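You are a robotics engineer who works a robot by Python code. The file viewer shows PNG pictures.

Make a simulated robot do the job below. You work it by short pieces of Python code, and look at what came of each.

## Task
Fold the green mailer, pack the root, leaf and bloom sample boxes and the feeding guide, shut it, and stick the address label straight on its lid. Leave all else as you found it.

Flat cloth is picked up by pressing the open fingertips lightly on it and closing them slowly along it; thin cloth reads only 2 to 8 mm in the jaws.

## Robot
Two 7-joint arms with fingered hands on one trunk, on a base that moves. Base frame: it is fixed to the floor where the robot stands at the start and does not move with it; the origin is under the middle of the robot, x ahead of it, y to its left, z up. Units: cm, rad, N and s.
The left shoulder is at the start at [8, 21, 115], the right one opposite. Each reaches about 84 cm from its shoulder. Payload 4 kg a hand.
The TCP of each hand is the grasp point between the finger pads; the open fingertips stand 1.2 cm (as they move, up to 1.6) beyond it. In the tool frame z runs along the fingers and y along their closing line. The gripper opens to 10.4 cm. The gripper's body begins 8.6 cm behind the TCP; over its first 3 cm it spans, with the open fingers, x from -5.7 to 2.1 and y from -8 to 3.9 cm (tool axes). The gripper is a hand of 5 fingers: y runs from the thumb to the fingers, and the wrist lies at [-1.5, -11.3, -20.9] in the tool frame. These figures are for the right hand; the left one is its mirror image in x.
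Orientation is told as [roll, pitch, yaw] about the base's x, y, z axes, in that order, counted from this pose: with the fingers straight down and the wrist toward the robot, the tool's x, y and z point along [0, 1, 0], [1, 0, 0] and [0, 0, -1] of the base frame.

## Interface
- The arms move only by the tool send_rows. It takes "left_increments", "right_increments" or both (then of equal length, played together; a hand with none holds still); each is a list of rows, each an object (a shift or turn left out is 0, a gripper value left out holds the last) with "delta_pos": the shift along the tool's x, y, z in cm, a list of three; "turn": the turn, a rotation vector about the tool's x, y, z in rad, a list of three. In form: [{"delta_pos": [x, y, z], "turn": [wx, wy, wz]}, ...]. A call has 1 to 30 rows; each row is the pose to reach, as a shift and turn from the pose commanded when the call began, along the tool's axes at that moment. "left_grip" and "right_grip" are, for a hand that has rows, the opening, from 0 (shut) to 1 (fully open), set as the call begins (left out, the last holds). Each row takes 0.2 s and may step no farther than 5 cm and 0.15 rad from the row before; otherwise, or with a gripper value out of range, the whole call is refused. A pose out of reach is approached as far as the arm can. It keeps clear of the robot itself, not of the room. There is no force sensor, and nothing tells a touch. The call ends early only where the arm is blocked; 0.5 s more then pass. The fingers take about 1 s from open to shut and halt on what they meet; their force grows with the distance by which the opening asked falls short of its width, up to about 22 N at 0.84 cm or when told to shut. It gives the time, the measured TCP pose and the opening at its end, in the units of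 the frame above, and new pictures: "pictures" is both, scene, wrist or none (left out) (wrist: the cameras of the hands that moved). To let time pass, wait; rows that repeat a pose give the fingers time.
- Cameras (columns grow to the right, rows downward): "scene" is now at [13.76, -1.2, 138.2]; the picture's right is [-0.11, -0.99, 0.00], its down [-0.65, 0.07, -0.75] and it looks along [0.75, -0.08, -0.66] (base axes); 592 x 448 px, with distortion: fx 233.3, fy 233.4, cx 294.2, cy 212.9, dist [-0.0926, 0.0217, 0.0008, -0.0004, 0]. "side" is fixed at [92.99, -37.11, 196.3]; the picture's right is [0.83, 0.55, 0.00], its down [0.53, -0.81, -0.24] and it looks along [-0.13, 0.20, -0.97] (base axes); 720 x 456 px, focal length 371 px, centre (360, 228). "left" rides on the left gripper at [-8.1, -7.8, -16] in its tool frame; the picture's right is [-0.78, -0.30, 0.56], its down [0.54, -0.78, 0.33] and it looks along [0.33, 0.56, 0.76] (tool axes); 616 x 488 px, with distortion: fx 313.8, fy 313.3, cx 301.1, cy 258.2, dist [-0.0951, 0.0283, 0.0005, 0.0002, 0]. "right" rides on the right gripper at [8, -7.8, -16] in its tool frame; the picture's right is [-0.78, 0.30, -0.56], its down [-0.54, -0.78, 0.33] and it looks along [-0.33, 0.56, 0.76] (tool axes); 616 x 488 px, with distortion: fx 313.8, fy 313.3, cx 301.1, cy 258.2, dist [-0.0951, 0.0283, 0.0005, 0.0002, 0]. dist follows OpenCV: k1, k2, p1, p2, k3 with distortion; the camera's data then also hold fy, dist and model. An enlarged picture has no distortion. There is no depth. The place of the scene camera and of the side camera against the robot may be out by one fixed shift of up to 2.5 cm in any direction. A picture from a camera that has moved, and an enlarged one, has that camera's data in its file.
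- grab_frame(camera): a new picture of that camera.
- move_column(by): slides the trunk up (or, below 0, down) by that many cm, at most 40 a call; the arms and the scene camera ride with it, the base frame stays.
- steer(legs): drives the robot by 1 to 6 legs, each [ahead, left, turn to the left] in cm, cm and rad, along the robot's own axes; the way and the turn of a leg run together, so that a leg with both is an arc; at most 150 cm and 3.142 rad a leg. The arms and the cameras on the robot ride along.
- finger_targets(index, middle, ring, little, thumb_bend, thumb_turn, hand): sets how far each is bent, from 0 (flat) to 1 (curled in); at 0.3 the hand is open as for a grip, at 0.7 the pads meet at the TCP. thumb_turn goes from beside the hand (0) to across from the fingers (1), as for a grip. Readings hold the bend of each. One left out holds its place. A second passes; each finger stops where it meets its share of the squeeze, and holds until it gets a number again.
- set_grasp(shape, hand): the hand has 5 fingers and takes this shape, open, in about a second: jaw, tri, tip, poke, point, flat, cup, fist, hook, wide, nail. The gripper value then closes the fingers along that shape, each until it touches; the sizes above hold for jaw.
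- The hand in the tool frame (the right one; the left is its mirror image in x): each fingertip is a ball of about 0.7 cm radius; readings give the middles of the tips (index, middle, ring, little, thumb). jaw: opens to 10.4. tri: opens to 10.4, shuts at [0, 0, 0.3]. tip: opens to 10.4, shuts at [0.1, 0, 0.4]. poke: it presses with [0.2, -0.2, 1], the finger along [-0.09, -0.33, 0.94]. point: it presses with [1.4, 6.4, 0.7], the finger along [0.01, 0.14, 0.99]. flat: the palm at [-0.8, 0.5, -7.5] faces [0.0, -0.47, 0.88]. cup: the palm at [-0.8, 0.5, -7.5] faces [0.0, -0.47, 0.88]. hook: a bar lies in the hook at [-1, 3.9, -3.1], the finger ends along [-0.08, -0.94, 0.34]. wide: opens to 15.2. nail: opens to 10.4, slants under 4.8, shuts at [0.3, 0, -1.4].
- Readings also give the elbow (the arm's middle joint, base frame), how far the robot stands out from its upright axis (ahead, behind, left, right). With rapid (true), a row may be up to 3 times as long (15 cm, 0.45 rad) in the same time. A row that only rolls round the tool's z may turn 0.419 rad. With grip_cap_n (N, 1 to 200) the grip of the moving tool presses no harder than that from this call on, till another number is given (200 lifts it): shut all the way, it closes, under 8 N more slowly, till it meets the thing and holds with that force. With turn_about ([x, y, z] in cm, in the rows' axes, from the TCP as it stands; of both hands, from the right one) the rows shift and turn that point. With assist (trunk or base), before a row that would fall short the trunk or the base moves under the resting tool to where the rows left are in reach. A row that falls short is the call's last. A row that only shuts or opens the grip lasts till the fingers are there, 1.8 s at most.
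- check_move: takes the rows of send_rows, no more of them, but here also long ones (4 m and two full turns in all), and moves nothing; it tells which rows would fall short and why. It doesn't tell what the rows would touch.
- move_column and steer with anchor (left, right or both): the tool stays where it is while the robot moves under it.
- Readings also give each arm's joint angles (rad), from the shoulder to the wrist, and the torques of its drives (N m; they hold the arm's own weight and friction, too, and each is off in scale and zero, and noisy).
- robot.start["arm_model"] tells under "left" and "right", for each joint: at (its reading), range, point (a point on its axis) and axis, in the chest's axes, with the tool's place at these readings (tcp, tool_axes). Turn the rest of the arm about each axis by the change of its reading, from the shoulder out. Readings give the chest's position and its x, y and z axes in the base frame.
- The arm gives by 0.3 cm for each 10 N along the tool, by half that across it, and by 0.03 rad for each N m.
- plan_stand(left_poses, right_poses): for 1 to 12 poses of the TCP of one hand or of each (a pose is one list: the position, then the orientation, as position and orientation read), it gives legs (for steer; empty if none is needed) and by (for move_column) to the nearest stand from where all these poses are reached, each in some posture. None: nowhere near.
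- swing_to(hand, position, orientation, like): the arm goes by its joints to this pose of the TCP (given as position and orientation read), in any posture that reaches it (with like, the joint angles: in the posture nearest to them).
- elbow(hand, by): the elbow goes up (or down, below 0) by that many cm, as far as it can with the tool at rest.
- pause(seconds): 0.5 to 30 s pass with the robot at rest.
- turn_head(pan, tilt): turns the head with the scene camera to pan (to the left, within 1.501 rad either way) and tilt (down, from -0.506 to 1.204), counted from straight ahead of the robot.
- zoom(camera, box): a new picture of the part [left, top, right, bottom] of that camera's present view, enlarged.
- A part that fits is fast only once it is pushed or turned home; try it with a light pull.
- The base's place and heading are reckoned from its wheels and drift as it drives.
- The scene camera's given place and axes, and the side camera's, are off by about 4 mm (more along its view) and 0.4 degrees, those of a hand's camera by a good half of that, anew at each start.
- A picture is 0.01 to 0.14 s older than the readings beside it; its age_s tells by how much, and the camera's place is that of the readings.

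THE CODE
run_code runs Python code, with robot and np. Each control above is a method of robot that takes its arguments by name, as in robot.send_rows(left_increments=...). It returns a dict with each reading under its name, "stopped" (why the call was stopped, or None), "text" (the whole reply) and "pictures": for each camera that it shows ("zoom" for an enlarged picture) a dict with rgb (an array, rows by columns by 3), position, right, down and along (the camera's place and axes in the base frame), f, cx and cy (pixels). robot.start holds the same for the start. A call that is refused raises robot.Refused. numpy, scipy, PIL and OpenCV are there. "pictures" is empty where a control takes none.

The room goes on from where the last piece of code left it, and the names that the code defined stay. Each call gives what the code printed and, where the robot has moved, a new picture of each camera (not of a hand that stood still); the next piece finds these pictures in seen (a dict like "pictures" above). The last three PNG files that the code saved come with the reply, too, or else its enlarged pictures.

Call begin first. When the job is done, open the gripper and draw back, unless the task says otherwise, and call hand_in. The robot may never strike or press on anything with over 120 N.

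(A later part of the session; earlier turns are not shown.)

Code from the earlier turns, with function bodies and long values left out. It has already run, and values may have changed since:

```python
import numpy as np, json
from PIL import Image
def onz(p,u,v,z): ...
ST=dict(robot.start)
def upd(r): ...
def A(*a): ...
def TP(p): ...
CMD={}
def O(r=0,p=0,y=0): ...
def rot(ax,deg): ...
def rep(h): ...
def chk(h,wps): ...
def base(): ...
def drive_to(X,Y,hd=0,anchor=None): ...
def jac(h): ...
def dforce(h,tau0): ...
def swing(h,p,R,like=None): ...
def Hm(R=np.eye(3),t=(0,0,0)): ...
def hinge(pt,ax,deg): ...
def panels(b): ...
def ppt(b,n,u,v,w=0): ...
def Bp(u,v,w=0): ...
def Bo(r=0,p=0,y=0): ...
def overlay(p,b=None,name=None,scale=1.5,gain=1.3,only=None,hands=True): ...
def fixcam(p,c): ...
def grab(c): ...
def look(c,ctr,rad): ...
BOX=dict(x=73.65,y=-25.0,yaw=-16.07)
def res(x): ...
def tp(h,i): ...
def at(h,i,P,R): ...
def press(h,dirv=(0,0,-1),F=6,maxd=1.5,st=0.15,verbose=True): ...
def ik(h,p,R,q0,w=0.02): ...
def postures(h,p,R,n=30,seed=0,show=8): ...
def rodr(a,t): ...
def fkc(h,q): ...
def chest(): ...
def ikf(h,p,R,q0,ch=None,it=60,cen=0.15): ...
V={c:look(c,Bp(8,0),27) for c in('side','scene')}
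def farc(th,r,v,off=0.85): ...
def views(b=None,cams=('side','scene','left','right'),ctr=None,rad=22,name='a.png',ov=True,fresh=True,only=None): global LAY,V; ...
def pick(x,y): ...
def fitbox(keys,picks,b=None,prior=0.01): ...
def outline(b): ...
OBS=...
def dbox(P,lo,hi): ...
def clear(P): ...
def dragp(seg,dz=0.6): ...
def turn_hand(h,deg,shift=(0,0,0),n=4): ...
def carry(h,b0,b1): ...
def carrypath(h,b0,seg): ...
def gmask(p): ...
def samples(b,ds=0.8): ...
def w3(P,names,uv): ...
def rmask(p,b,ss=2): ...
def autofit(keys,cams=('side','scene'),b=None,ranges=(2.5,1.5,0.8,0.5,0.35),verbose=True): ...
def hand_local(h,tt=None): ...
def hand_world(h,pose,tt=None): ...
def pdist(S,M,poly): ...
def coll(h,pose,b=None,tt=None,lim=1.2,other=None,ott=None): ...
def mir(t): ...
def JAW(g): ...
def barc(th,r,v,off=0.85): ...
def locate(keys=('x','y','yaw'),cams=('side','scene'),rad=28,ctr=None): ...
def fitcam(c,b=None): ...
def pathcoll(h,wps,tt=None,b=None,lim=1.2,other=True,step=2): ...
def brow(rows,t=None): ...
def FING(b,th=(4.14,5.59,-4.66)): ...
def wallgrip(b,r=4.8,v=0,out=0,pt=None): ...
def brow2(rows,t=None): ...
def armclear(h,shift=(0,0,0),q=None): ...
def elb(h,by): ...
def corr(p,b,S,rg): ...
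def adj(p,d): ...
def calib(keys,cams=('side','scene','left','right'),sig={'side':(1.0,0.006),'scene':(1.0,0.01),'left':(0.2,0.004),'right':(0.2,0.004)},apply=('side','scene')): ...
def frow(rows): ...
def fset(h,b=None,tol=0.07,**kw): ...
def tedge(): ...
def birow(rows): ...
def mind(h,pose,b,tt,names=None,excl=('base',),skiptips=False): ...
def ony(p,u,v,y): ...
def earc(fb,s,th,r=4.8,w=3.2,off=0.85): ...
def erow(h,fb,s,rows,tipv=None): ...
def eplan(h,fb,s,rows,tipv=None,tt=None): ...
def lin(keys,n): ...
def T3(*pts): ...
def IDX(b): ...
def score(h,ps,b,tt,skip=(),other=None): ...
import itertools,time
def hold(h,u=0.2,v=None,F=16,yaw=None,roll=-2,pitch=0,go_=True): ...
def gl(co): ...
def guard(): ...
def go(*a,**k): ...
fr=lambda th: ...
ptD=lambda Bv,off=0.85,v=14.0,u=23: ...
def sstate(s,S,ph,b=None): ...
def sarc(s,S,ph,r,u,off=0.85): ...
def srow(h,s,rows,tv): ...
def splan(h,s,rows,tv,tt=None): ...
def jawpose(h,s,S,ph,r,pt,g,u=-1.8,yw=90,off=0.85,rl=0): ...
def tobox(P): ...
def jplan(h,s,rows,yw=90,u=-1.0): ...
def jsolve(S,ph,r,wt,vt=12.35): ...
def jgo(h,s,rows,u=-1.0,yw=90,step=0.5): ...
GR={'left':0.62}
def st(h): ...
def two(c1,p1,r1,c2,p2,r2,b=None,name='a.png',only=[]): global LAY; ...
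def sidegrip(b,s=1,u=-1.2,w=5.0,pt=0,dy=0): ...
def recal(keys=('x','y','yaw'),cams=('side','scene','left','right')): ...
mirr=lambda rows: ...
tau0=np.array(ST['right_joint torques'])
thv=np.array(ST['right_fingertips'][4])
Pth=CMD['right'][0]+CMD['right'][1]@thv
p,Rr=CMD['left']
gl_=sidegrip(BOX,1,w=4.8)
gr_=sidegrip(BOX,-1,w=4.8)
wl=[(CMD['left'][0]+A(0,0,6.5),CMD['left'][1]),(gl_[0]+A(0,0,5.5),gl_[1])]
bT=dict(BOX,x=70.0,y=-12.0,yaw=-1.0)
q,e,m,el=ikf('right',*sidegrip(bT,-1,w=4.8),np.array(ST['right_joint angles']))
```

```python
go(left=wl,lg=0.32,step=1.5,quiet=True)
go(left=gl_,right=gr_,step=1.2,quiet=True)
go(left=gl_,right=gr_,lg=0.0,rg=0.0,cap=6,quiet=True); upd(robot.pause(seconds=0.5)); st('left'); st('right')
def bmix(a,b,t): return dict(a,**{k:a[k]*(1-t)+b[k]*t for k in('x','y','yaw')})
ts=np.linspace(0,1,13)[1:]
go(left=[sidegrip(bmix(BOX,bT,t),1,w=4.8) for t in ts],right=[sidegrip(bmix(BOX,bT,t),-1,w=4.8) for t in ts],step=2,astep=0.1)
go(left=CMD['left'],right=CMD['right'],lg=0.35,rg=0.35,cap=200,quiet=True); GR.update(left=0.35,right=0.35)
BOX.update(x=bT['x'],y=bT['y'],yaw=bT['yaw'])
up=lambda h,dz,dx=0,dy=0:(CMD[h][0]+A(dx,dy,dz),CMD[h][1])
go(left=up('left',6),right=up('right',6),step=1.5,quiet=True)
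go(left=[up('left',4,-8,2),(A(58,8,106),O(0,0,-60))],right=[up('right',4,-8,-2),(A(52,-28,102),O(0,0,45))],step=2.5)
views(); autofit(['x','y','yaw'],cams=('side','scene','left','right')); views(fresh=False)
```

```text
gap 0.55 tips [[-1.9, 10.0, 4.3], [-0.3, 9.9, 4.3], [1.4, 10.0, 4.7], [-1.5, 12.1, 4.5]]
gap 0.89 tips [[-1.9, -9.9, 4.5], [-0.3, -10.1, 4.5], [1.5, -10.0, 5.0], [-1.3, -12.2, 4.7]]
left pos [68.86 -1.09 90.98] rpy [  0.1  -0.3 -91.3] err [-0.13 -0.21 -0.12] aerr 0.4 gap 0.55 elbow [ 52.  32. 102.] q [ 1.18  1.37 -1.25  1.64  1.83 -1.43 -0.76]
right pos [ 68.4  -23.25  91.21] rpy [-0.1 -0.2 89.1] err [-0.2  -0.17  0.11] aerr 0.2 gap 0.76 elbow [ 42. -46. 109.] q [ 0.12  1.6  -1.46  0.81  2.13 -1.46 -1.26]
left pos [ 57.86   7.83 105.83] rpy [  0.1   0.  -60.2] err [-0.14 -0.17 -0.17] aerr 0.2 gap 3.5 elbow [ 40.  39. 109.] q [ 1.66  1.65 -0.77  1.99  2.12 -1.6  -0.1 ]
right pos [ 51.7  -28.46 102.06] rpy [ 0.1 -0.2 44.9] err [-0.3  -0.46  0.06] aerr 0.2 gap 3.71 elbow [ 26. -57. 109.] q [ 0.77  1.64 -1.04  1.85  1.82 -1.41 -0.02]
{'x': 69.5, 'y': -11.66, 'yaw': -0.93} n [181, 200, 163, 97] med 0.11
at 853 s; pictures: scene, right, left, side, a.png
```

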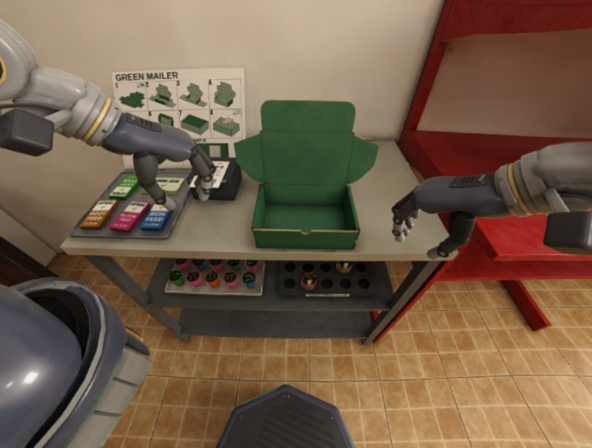

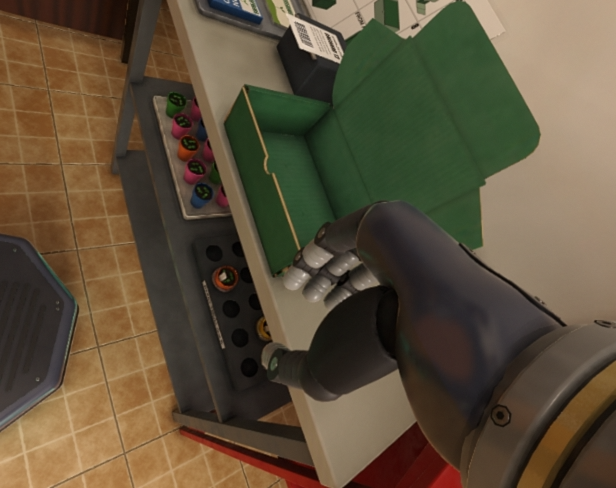

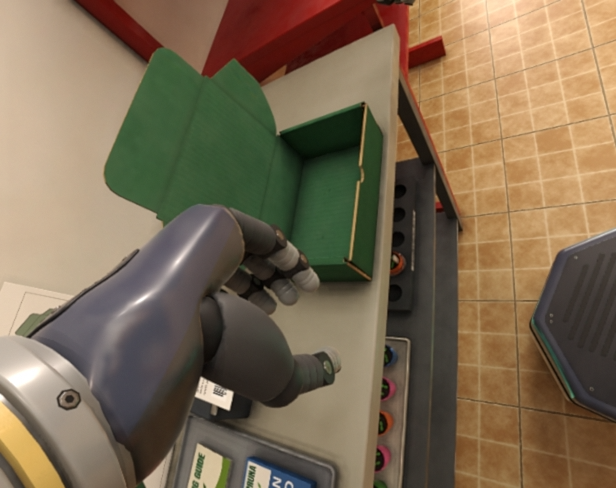

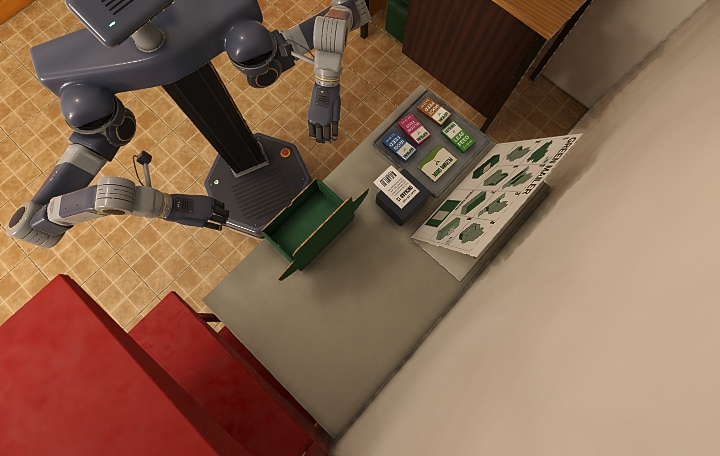

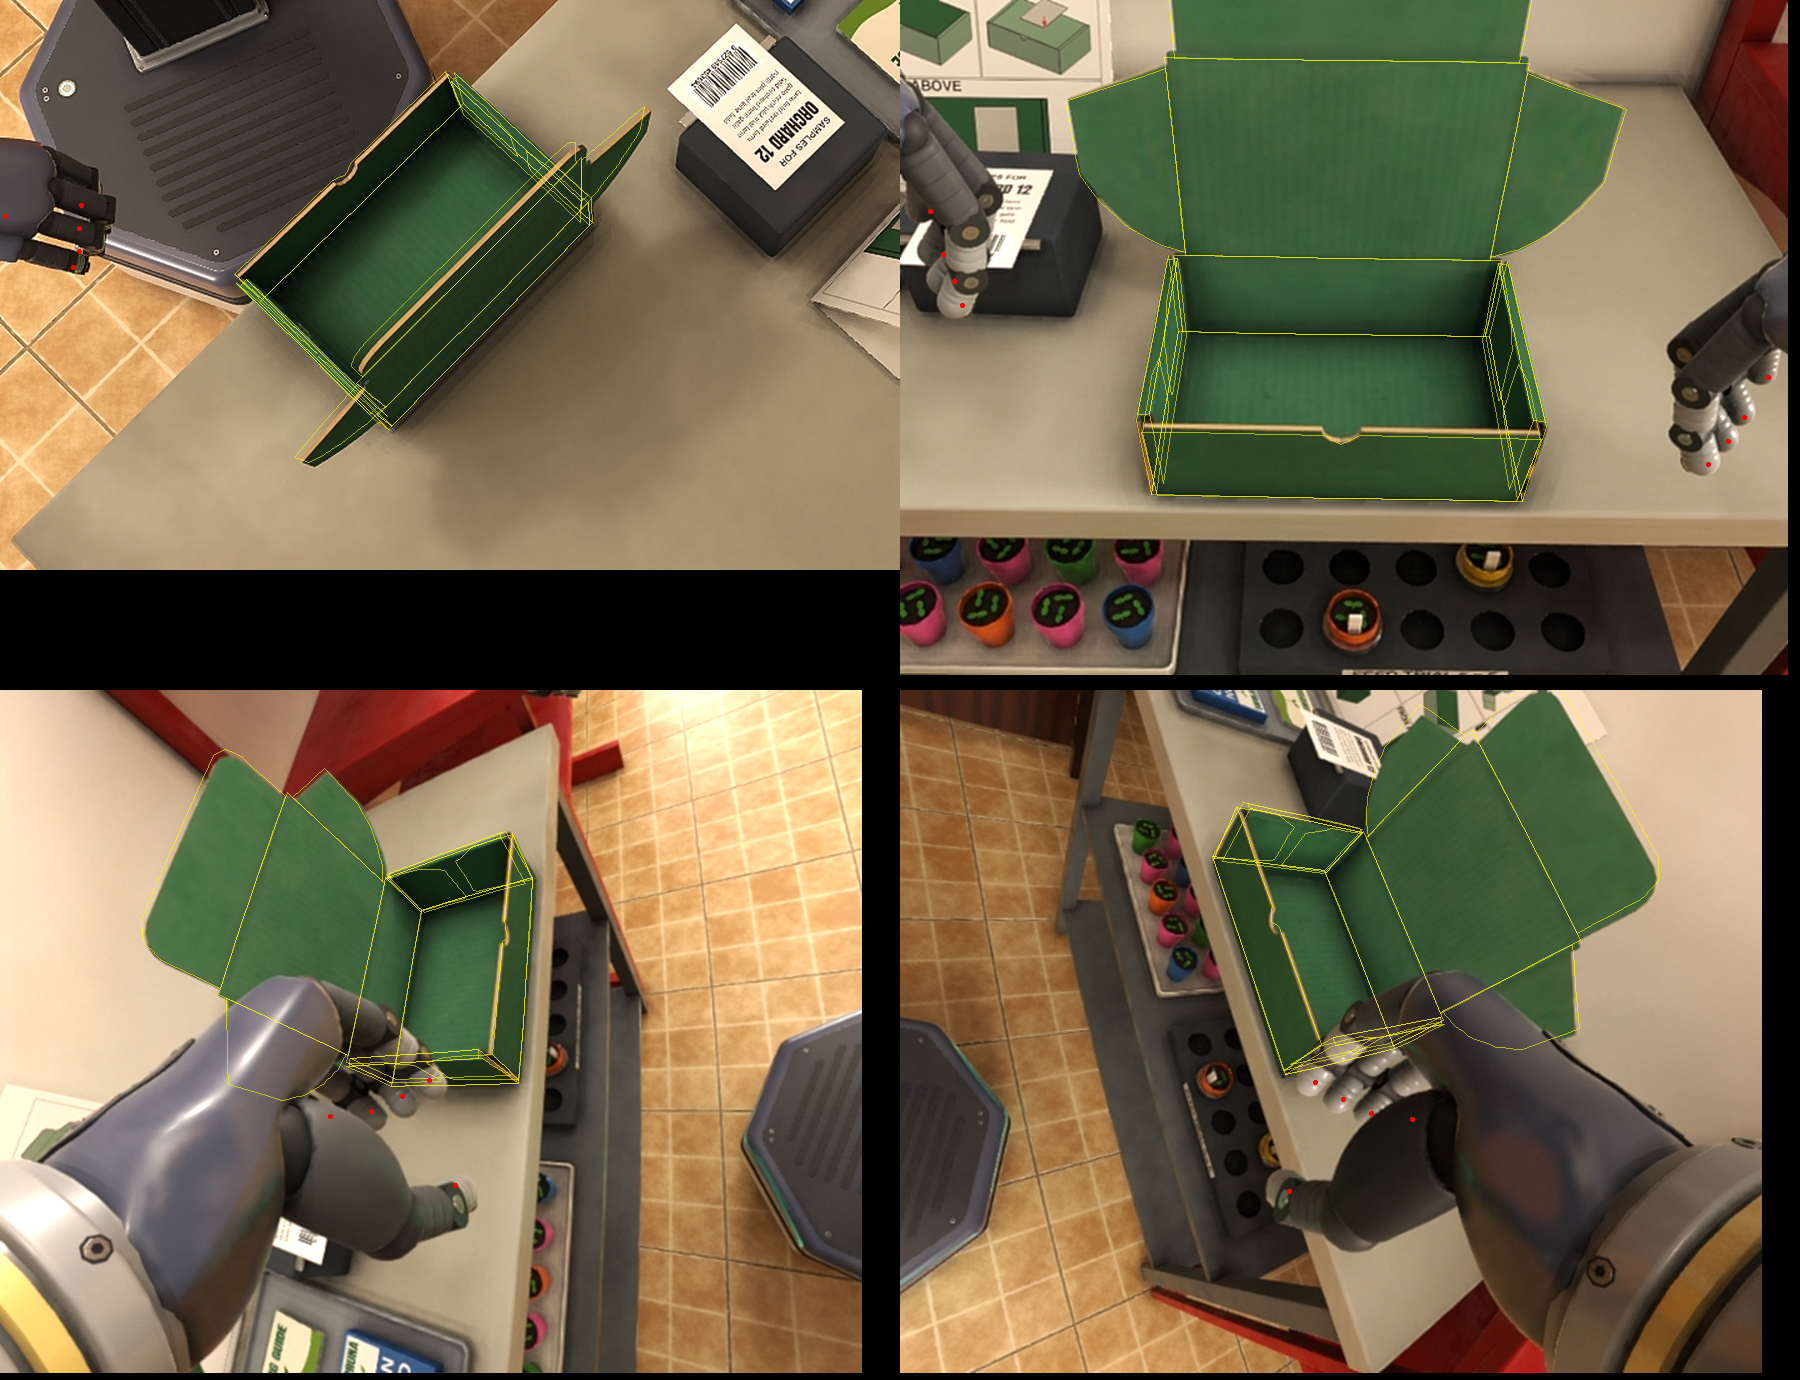

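```python
BOX.update(F=87,B=88,L=-1); autofit(['x','y','yaw','F','B'],cams=('side','scene','left','right'))
V['side']=look('side',A(78,35,87),17); V['scene']=look('scene',A(76,35,87),16)
LAY=[('side',1.25),('scene',1.5)]
M=Image.new('RGB',(1800,690)); M.paste(overlay(V['side'],BOX,scale=1.25,only=[],hands=False),(0,0)); M.paste(overlay(V['scene'],BOX,scale=1.5,only=[],hands=False),(900,0)); M.save('a.png')
pc=look('side',A(100,28,100),24); Image.fromarray(np.asarray(pc['rgb'])).rotate(225,expand=True,resample=Image.BICUBIC).resize((1500,1500),Image.LANCZOS).save('b.png')
```

```text
{'x': 69.49, 'y': -11.67, 'yaw': -0.97, 'F': 89.3, 'B': 87.7} n [243, 193, 153, 99] med 0.10
at 853 s; pictures: a.png, b.png
```

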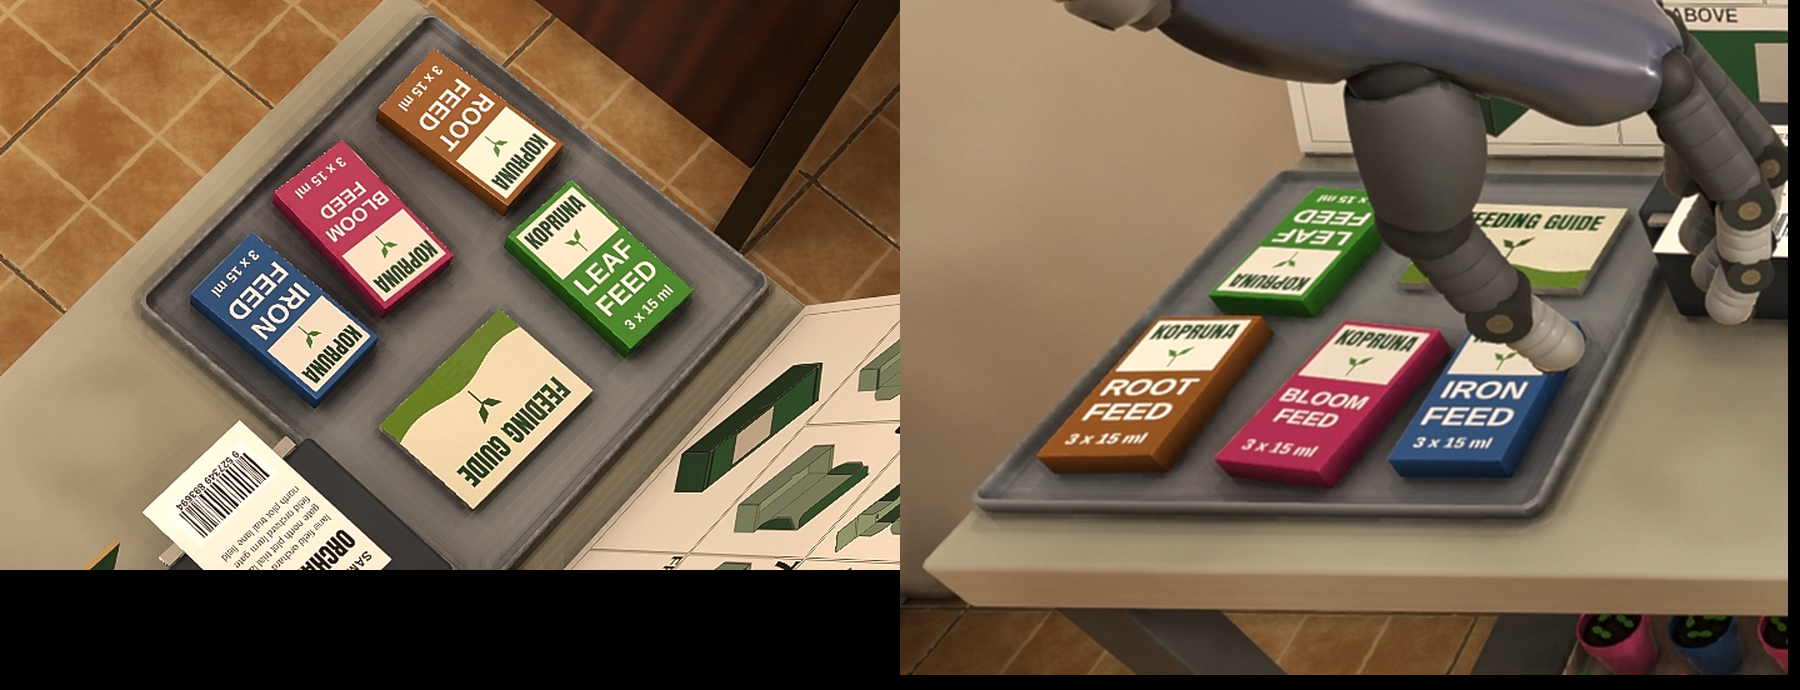

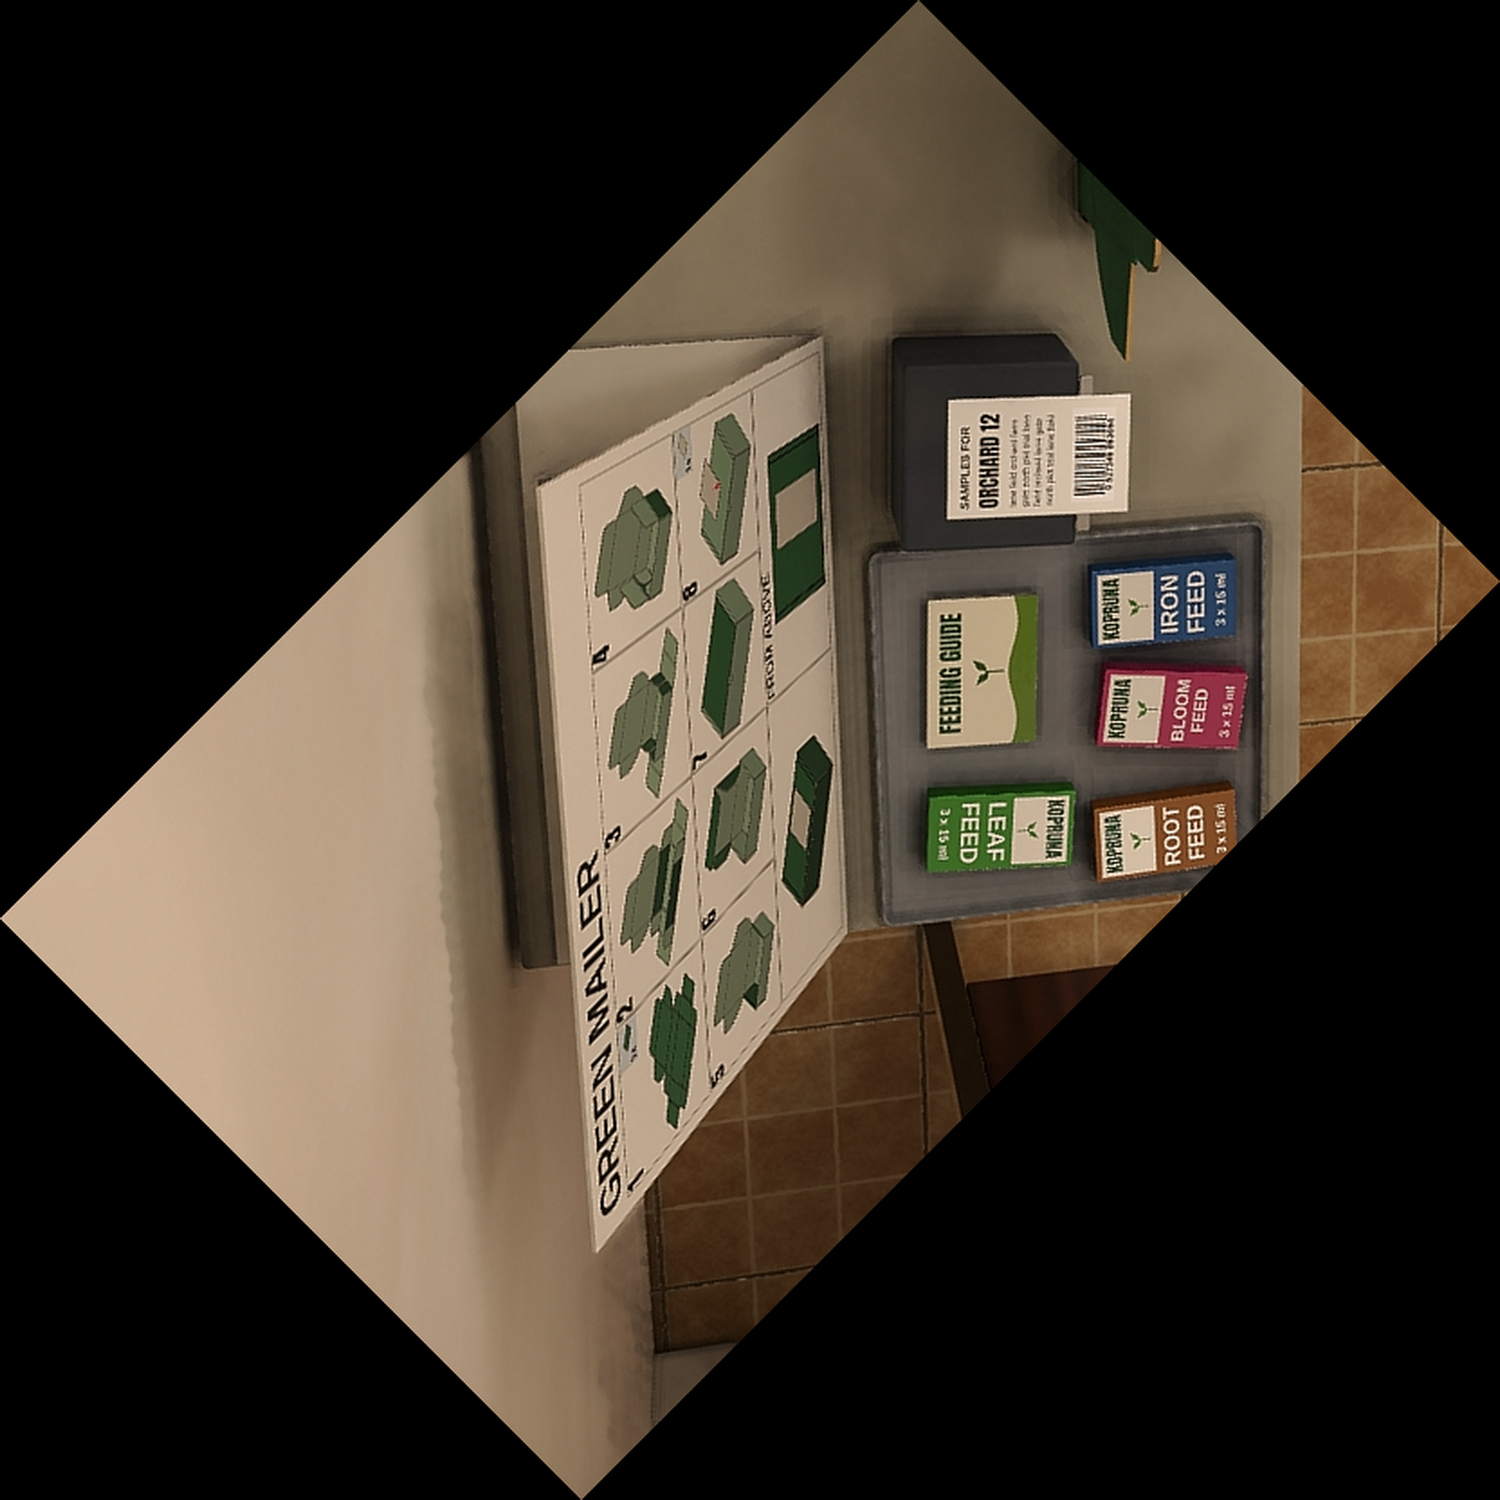

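```python
PK={'ROOT':[((438,50),(1037,458)),((379,100),(1158,459)),((507,202),(1273,319)),((563,148),(1152,316))],
'BLOOM':[((343,140),(1215,460)),((274,193),(1330,470)),((384,307),(1452,331)),((453,257),(1338,321))],
'IRON':[((253,234),(1390,461)),((191,289),(1506,461)),((317,398),None),((378,343),None)],
'LEAF':[((570,181),(1209,295)),((505,234),(1315,302)),((626,345),None),((693,292),(1314,190))],
'GUIDE':[((500,310),(1398,287)),((381,424),(1583,289)),((473,508),(1626,208)),((593,390),None)]}
for n,L_ in PK.items():
    print(n,[ (T3(a,b)[0].round(2).tolist(),float(T3(a,b)[1])) for a,b in L_ if b])
print('root bottom',T3((377,113),(1166,473)),'tray rim',T3((143,305),(1540,508)),T3((430,12),(975,497)))
```

```text
ROOT [([67.21, 46.45, 87.53], 0.1), ([67.04, 40.87, 87.73], 0.29), ([77.1, 40.91, 87.69], 0.32), ([77.03, 46.55, 87.83], 0.29)]
BLOOM [([67.01, 37.71, 87.69], 0.04), ([66.37, 32.01, 87.76], 0.13), ([76.12, 30.65, 87.8], 0.3), ([76.81, 36.5, 87.75], 0.23)]
IRON [([67.1, 29.38, 87.57], 0.03), ([66.93, 23.85, 87.85], 0.2)]
LEAF [([78.86, 44.89, 87.79], 0.04), ([78.36, 39.17, 87.82], 0.29), ([88.81, 44.39, 87.59], 0.06)]
GUIDE [([81.0, 36.11, 86.59], 0.02), ([80.6, 25.43, 86.89], 0.18), ([87.91, 25.2, 87.06], 0.01)]
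root bottom (array([67.1 , 40.98, 86.58]), np.float64(0.09)) tray rim (array([65.08, 21.82, 86.54]), np.float64(0.04)) (array([65.08, 48.27, 87.16]), np.float64(0.03))
at 853 s; pictures: none, as the robot has not moved
```

```python
print({k:v for k,v in ST.items() if 'stand' in k or 'out' in k or 'chest' in k})
IT={}
for n,z in(('ROOT',87.8),('BLOOM',87.8),('IRON',87.8),('LEAF',87.8),('GUIDE',86.9)):
    C=np.array([onz(*pick(*a),z) for a,b in PK[n]]); c=C.mean(0); d=(C[2]+C[3]-C[0]-C[1])/2; e=(C[0]+C[3]-C[1]-C[2])/2
    IT[n]=dict(c=c,yaw=np.degrees(np.arctan2(d[1],d[0])),L=np.linalg.norm(d),W=np.linalg.norm(e)); print(n,c,'%.1f %.2f %.2f'%(IT[n]['yaw'],IT[n]['L'],IT[n]['W']))
poses=[(IT[n]['c']+A(-0.7,0,dz),O(0,0,-90+IT[n]['yaw'])) for n in('ROOT','BLOOM','LEAF') for dz in(0,14)]+[(IT['GUIDE']['c'],O(0,0,0))]+[(Bp(0.7,v,w),Bo(0,0,-90)) for v in(-3.6,3.6) for w in(1,14)]+[(Bp(0.3,0,4),Bo(0,0,-10))]
c0,h0=chest(); b0,_=base(); offc=rot('z',-h0)@(c0-A(*b0,0)); print(offc)
out=[]
for X,Y,hd in itertools.product((20,24,28),(4,10,16),(-10,0,10,20)):
    ch=(A(X,Y,0)+rot('z',hd)@offc,hd); ms=[];els=[]
    for p,R in poses:
        q,e,m,el=ikf('left',p,R,[0.8,1.5,-1.2,1.5,1.9,-1.4,-0.5],ch,it=40); ms.append(m if e<0.2 else -e); els.append(el)
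    out.append((round(min(ms),2),X,Y,hd,int(np.argmin(ms)),np.max(els,0).round(0).tolist()))
for o in sorted(out,reverse=True)[:10]: print(o)
upd(robot.turn_head(pan=1.1,tilt=0.6)); V['scene']=grab('scene'); V['side']=grab('side'); views(cams=('side','scene'),fresh=False,ov=False)
```

```text
{'stands out': [47.3, 27.0, 57.3, 50.4], 'chest position': [15.84, -9.59, 108.21], 'chest axes': [[0.842, -0.5394, -0.0021], [0.5394, 0.842, -0.0007], [0.0022, -0.0005, 1.0]], "left joints allow a turn about the tool's z of": [1.396, -0.349], "right joints allow a turn about the tool's z of": [0.349, -1.745], 'left hand out of reach, approached as far as the arm can': 'row 1', 'right hand out of reach, approached as far as the arm can': 'row 1'}
ROOT [72.1  43.69 87.8 ] 0.4 9.95 5.06
BLOOM [71.57 34.23 87.8 ] -7.4 9.85 5.43
IRON [72.03 26.56 87.8 ] -1.2 10.05 5.13
LEAF [83.51 41.84 87.8 ] -3.8 9.93 5.40
GUIDE [84.46 30.66 86.9 ] -2.1 7.34 10.43
[  0.72   0.14 108.21]
(np.float64(0.2), 28, 16, -10, 5, [69.0, 64.0, 112.0])
(np.float64(0.19), 28, 16, 0, 5, [65.0, 65.0, 112.0])
(np.float64(0.16), 24, 16, -10, 5, [65.0, 64.0, 113.0])
(np.float64(0.15), 28, 16, 10, 5, [61.0, 65.0, 113.0])
(np.float64(0.13), 24, 16, 0, 5, [61.0, 64.0, 113.0])
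(np.float64(0.12), 28, 10, -10, 5, [70.0, 59.0, 113.0])
(np.float64(0.11), 28, 10, 0, 5, [66.0, 60.0, 113.0])
(np.float64(0.09), 20, 16, -10, 5, [61.0, 62.0, 113.0])
(np.float64(0.07), 24, 10, -10, 5, [66.0, 58.0, 114.0])
(np.float64(0.05), 28, 10, 10, 5, [62.0, 60.0, 114.0])
at 854 s; pictures: scene, side, a.png
```

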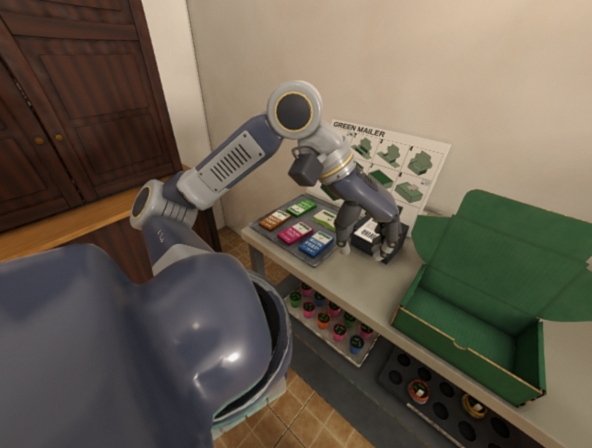

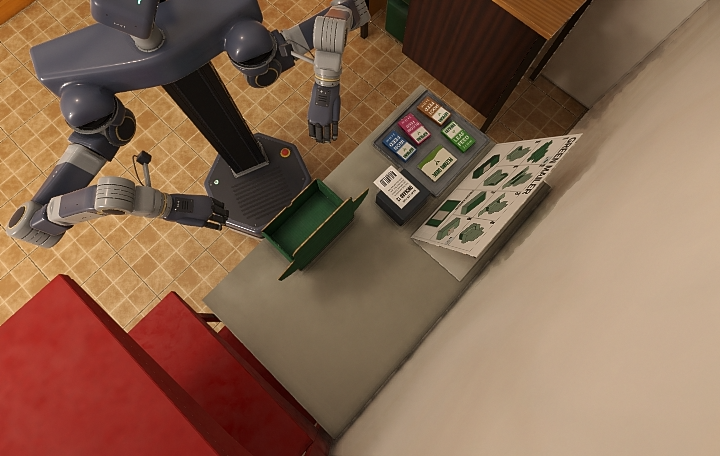

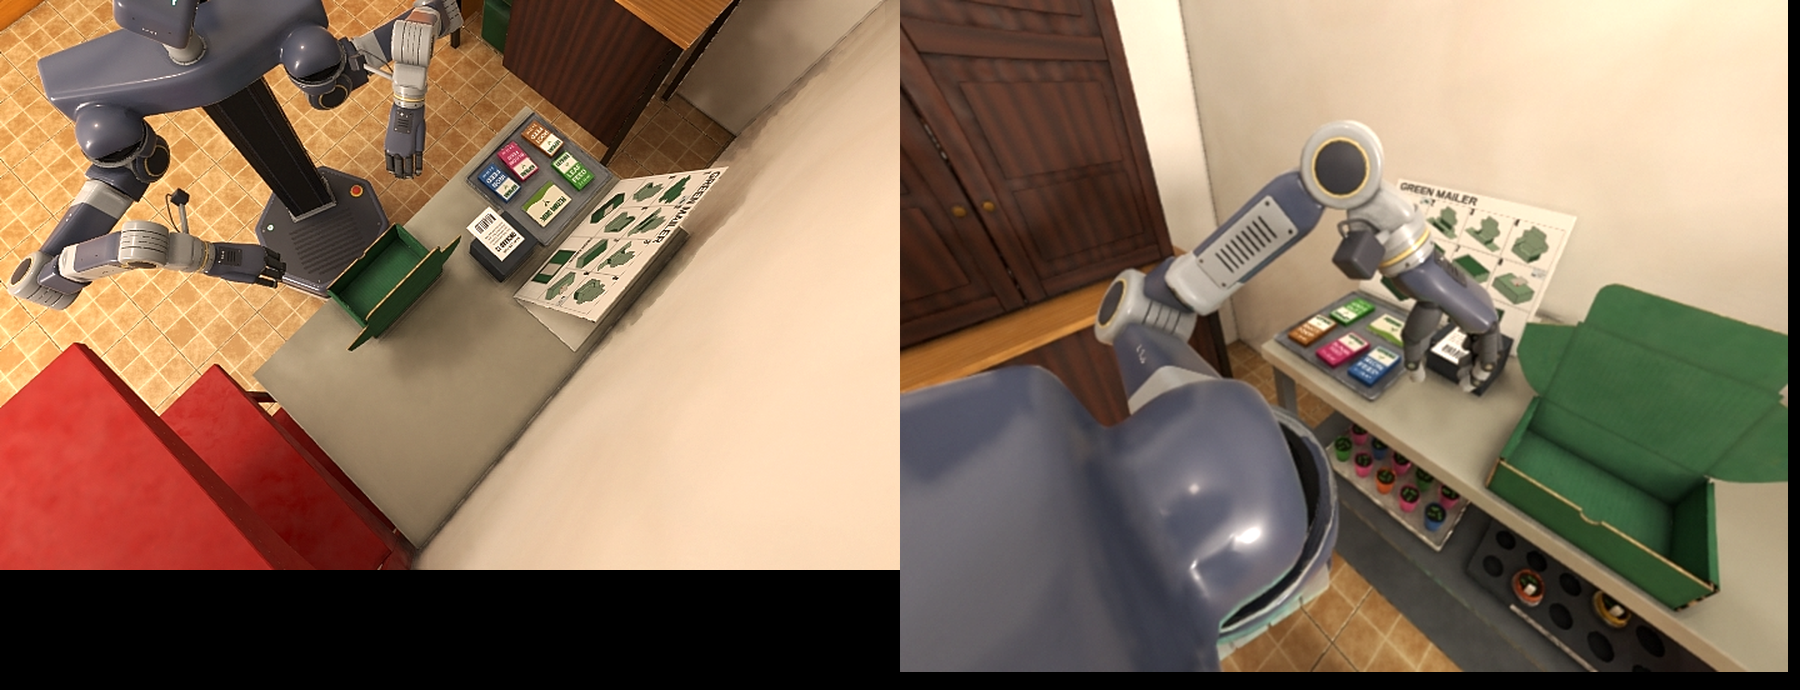

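```python
X_,e=T3((686,50),(1192,256)); print(X_,e)
for pnt in [(617,0),(900,378),(1100,318)]: print(onz(*pick(*pnt),X_[2]))
print(onz(*pick(503,66),0),onz(*pick(610,152),0))
```

```text
[ 79.36 103.86  81.16] 5.28
[57.33 97.8  81.16]
[  1.88 106.49  81.16]
[42.22 96.76 81.16]
[ 11.99 112.39   0.  ] [ 79.26 111.52   0.  ]
at 854 s; pictures: none, as the robot has not moved
```

```python
OBS['cab']=((-20,90,0),(85,150,200))
wr=[(A(36,-42,102),O(0,0,15))]; print(chk('right',wr)); go(right=wr,step=3)
drive_to(26,16,0)
upd(robot.turn_head(pan=0.0,tilt=0.85)); rep('left'); rep('right')
wr=[(A(50,-28,102),O(0,0,35))]; print(chk('right',wr))
wl=[(A(58,14,106),O(0,0,-70))]; print(chk('left',wl))
```

```text
every row is in reach
right fingertips at the last pose, as now bent (base frame): [[30.4, -47.1, 101.7], [30.5, -48.8, 101.8], [30.7, -50.4, 102.0], [31.1, -51.9, 103.3], [25.3, -48.1, 101.8]]
right pos [ 35.9  -42.43 102.05] rpy [ 0.1 -0.1 15.2] err [-0.1  -0.43  0.05] aerr 0.2 gap 3.71 elbow [  4. -56. 104.] q [ 1.55  1.46 -0.74  2.16  1.97 -1.66  0.06]
None (array([26.41, 15.81]), np.float64(0.17188733853924712))
left pos [ 58.53  44.84 106.09] rpy [  0.1   0.  -37.2] err [-0.06  0.02  0.19] aerr 0.0 gap 3.56 elbow [ 30.  66. 109.] q [ 1.66  1.65 -0.78  1.99  2.12 -1.59 -0.1 ]
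right pos [ 57.74 -10.03 101.93] rpy [ 0.1 -0.1 38. ] err [-0.18 -0.07 -0.11] aerr 0.0 gap 3.71 elbow [ 34. -35. 103.] q [ 1.55  1.46 -0.74  2.16  1.97 -1.66  0.06]
right hand would fall short: row 1 (row 1: joint 1, 6 at its end (1 is at the shoulder); short by 2.6 cm and 0.0 rad; the last pose is in reach with the trunk moved by 5.0 cm; with assist the robot looks for a place from which the rows are in reach)
right fingertips at the last pose, as now bent (base frame): [[46.2, -34.7, 101.5], [47.0, -36.2, 101.6], [47.7, -37.6, 101.8], [48.5, -38.9, 103.1], [41.9, -37.4, 101.6]]
every row is in reach
left fingertips at the last pose, as now bent (base frame): [[59.4, 1.2, 105.7], [61.1, 1.5, 105.7], [62.7, 1.7, 106.1], [64.3, 1.7, 107.3], [59.1, 6.3, 105.8]]
at 862 s; pictures: scene, right, left, side
```

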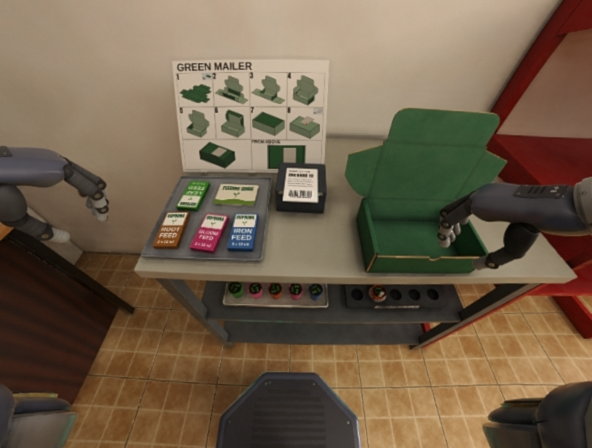

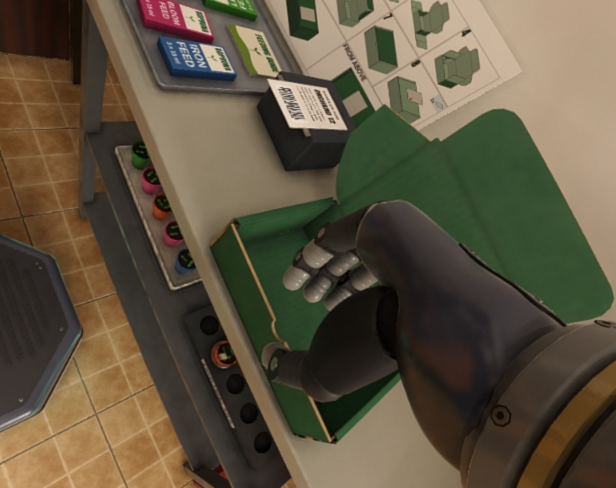

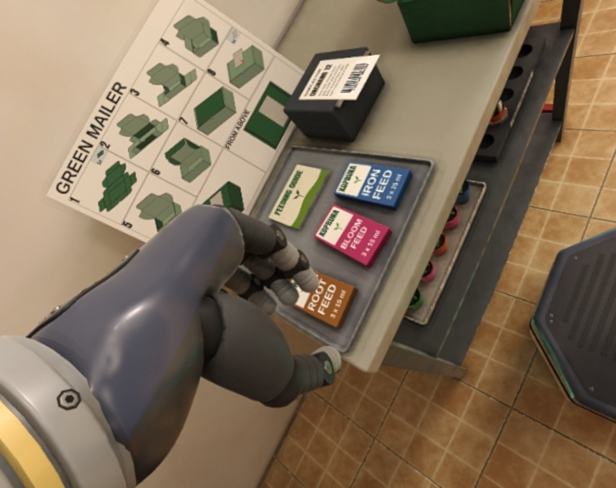

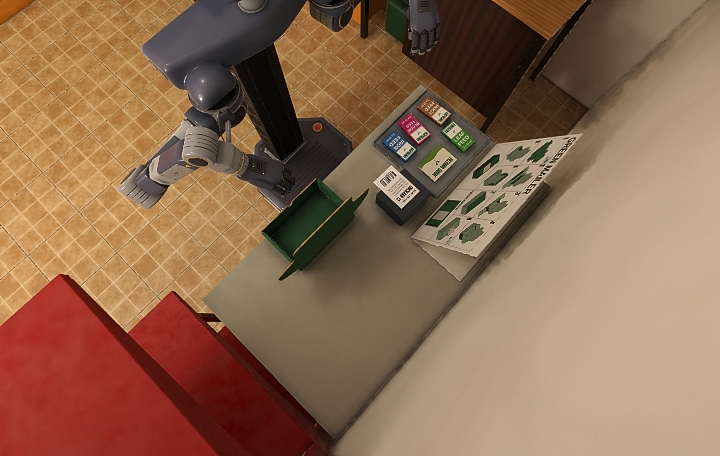

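```python
pc=fixcam(robot.zoom(camera='scene',box=[165,52,335,180])['pictures']['zoom'],'scene'); Image.fromarray(np.asarray(pc['rgb'])).resize((1480,1120),Image.LANCZOS).save('b.png')
for w_ in [(A(55,-28,98),O(0,0,50)),(A(54,-28,98),O(0,10,50))]: print(chk('right',[w_]))
go(right=(A(55,-28,98),O(0,8,50)),step=2.5); print(armclear('right'))
go(left=(A(60,12,104),O(0,0,-70)),step=3)
recal(('x','y','yaw'))
```

```text
every row is in reach
right fingertips at the last pose, as now bent (base frame): [[50.7, -35.1, 97.6], [51.8, -36.4, 97.7], [52.9, -37.6, 97.9], [54.0, -38.6, 99.2], [47.2, -38.8, 97.6]]
every row is in reach
right fingertips at the last pose, as now bent (base frame): [[49.6, -35.0, 97.1], [50.7, -36.3, 97.2], [51.8, -37.4, 97.4], [53.1, -38.3, 98.7], [46.2, -38.7, 98.1]]
right pos [ 54.87 -28.16  97.97] rpy [-0.1  7.7 49.7] err [-0.13 -0.16 -0.03] aerr 0.4 gap 3.71 elbow [ 28. -33. 100.] q [ 1.76  1.35 -0.87  1.72  1.88 -1.97 -0.79]
{}
left pos [ 60.1   12.21 104.29] rpy [  0.1  -0.1 -70. ] err [0.1  0.21 0.29] aerr 0.2 gap 3.56 elbow [ 60.  51. 114.] q [ 0.46  1.8  -1.03  1.91  1.77 -1.37  0.35]
{'x': 69.53, 'y': -11.68, 'yaw': -0.88} n [242] med 0.05
{'x': 69.52, 'y': -11.51, 'yaw': -0.85} [231, 203, 211, 118]
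side [-0.17  0.03 -0.6 ] [ 0.09 -0.02 -0.  ]
scene [-0.12  0.04  0.04] [ 0.05 -0.04 -0.37]
left [-0.05  0.03  0.12] [-0.06 -0.09  0.01]
right [ 0.07 -0.03  0.16] [ 0.07 -0.21 -0.03]
{'x': 69.6, 'y': -11.5, 'yaw': -0.89} [235, 203, 217, 121]
side [ 0.04 -0.12 -0.03] [ 0.06 -0.01 -0.03]
scene [ 0.09  0.06 -0.01] [-0.   -0.02 -0.07]
left [-0.02  0.03  0.07] [ 0.05 -0.09  0.02]
right [ 0.01 -0.03  0.07] [-0.06 -0.07  0.01]
world shift [0.07 0.18 0.  ] -0.010000000000000009
at 868 s; pictures: scene, right, left, side, b.png, a.png
```

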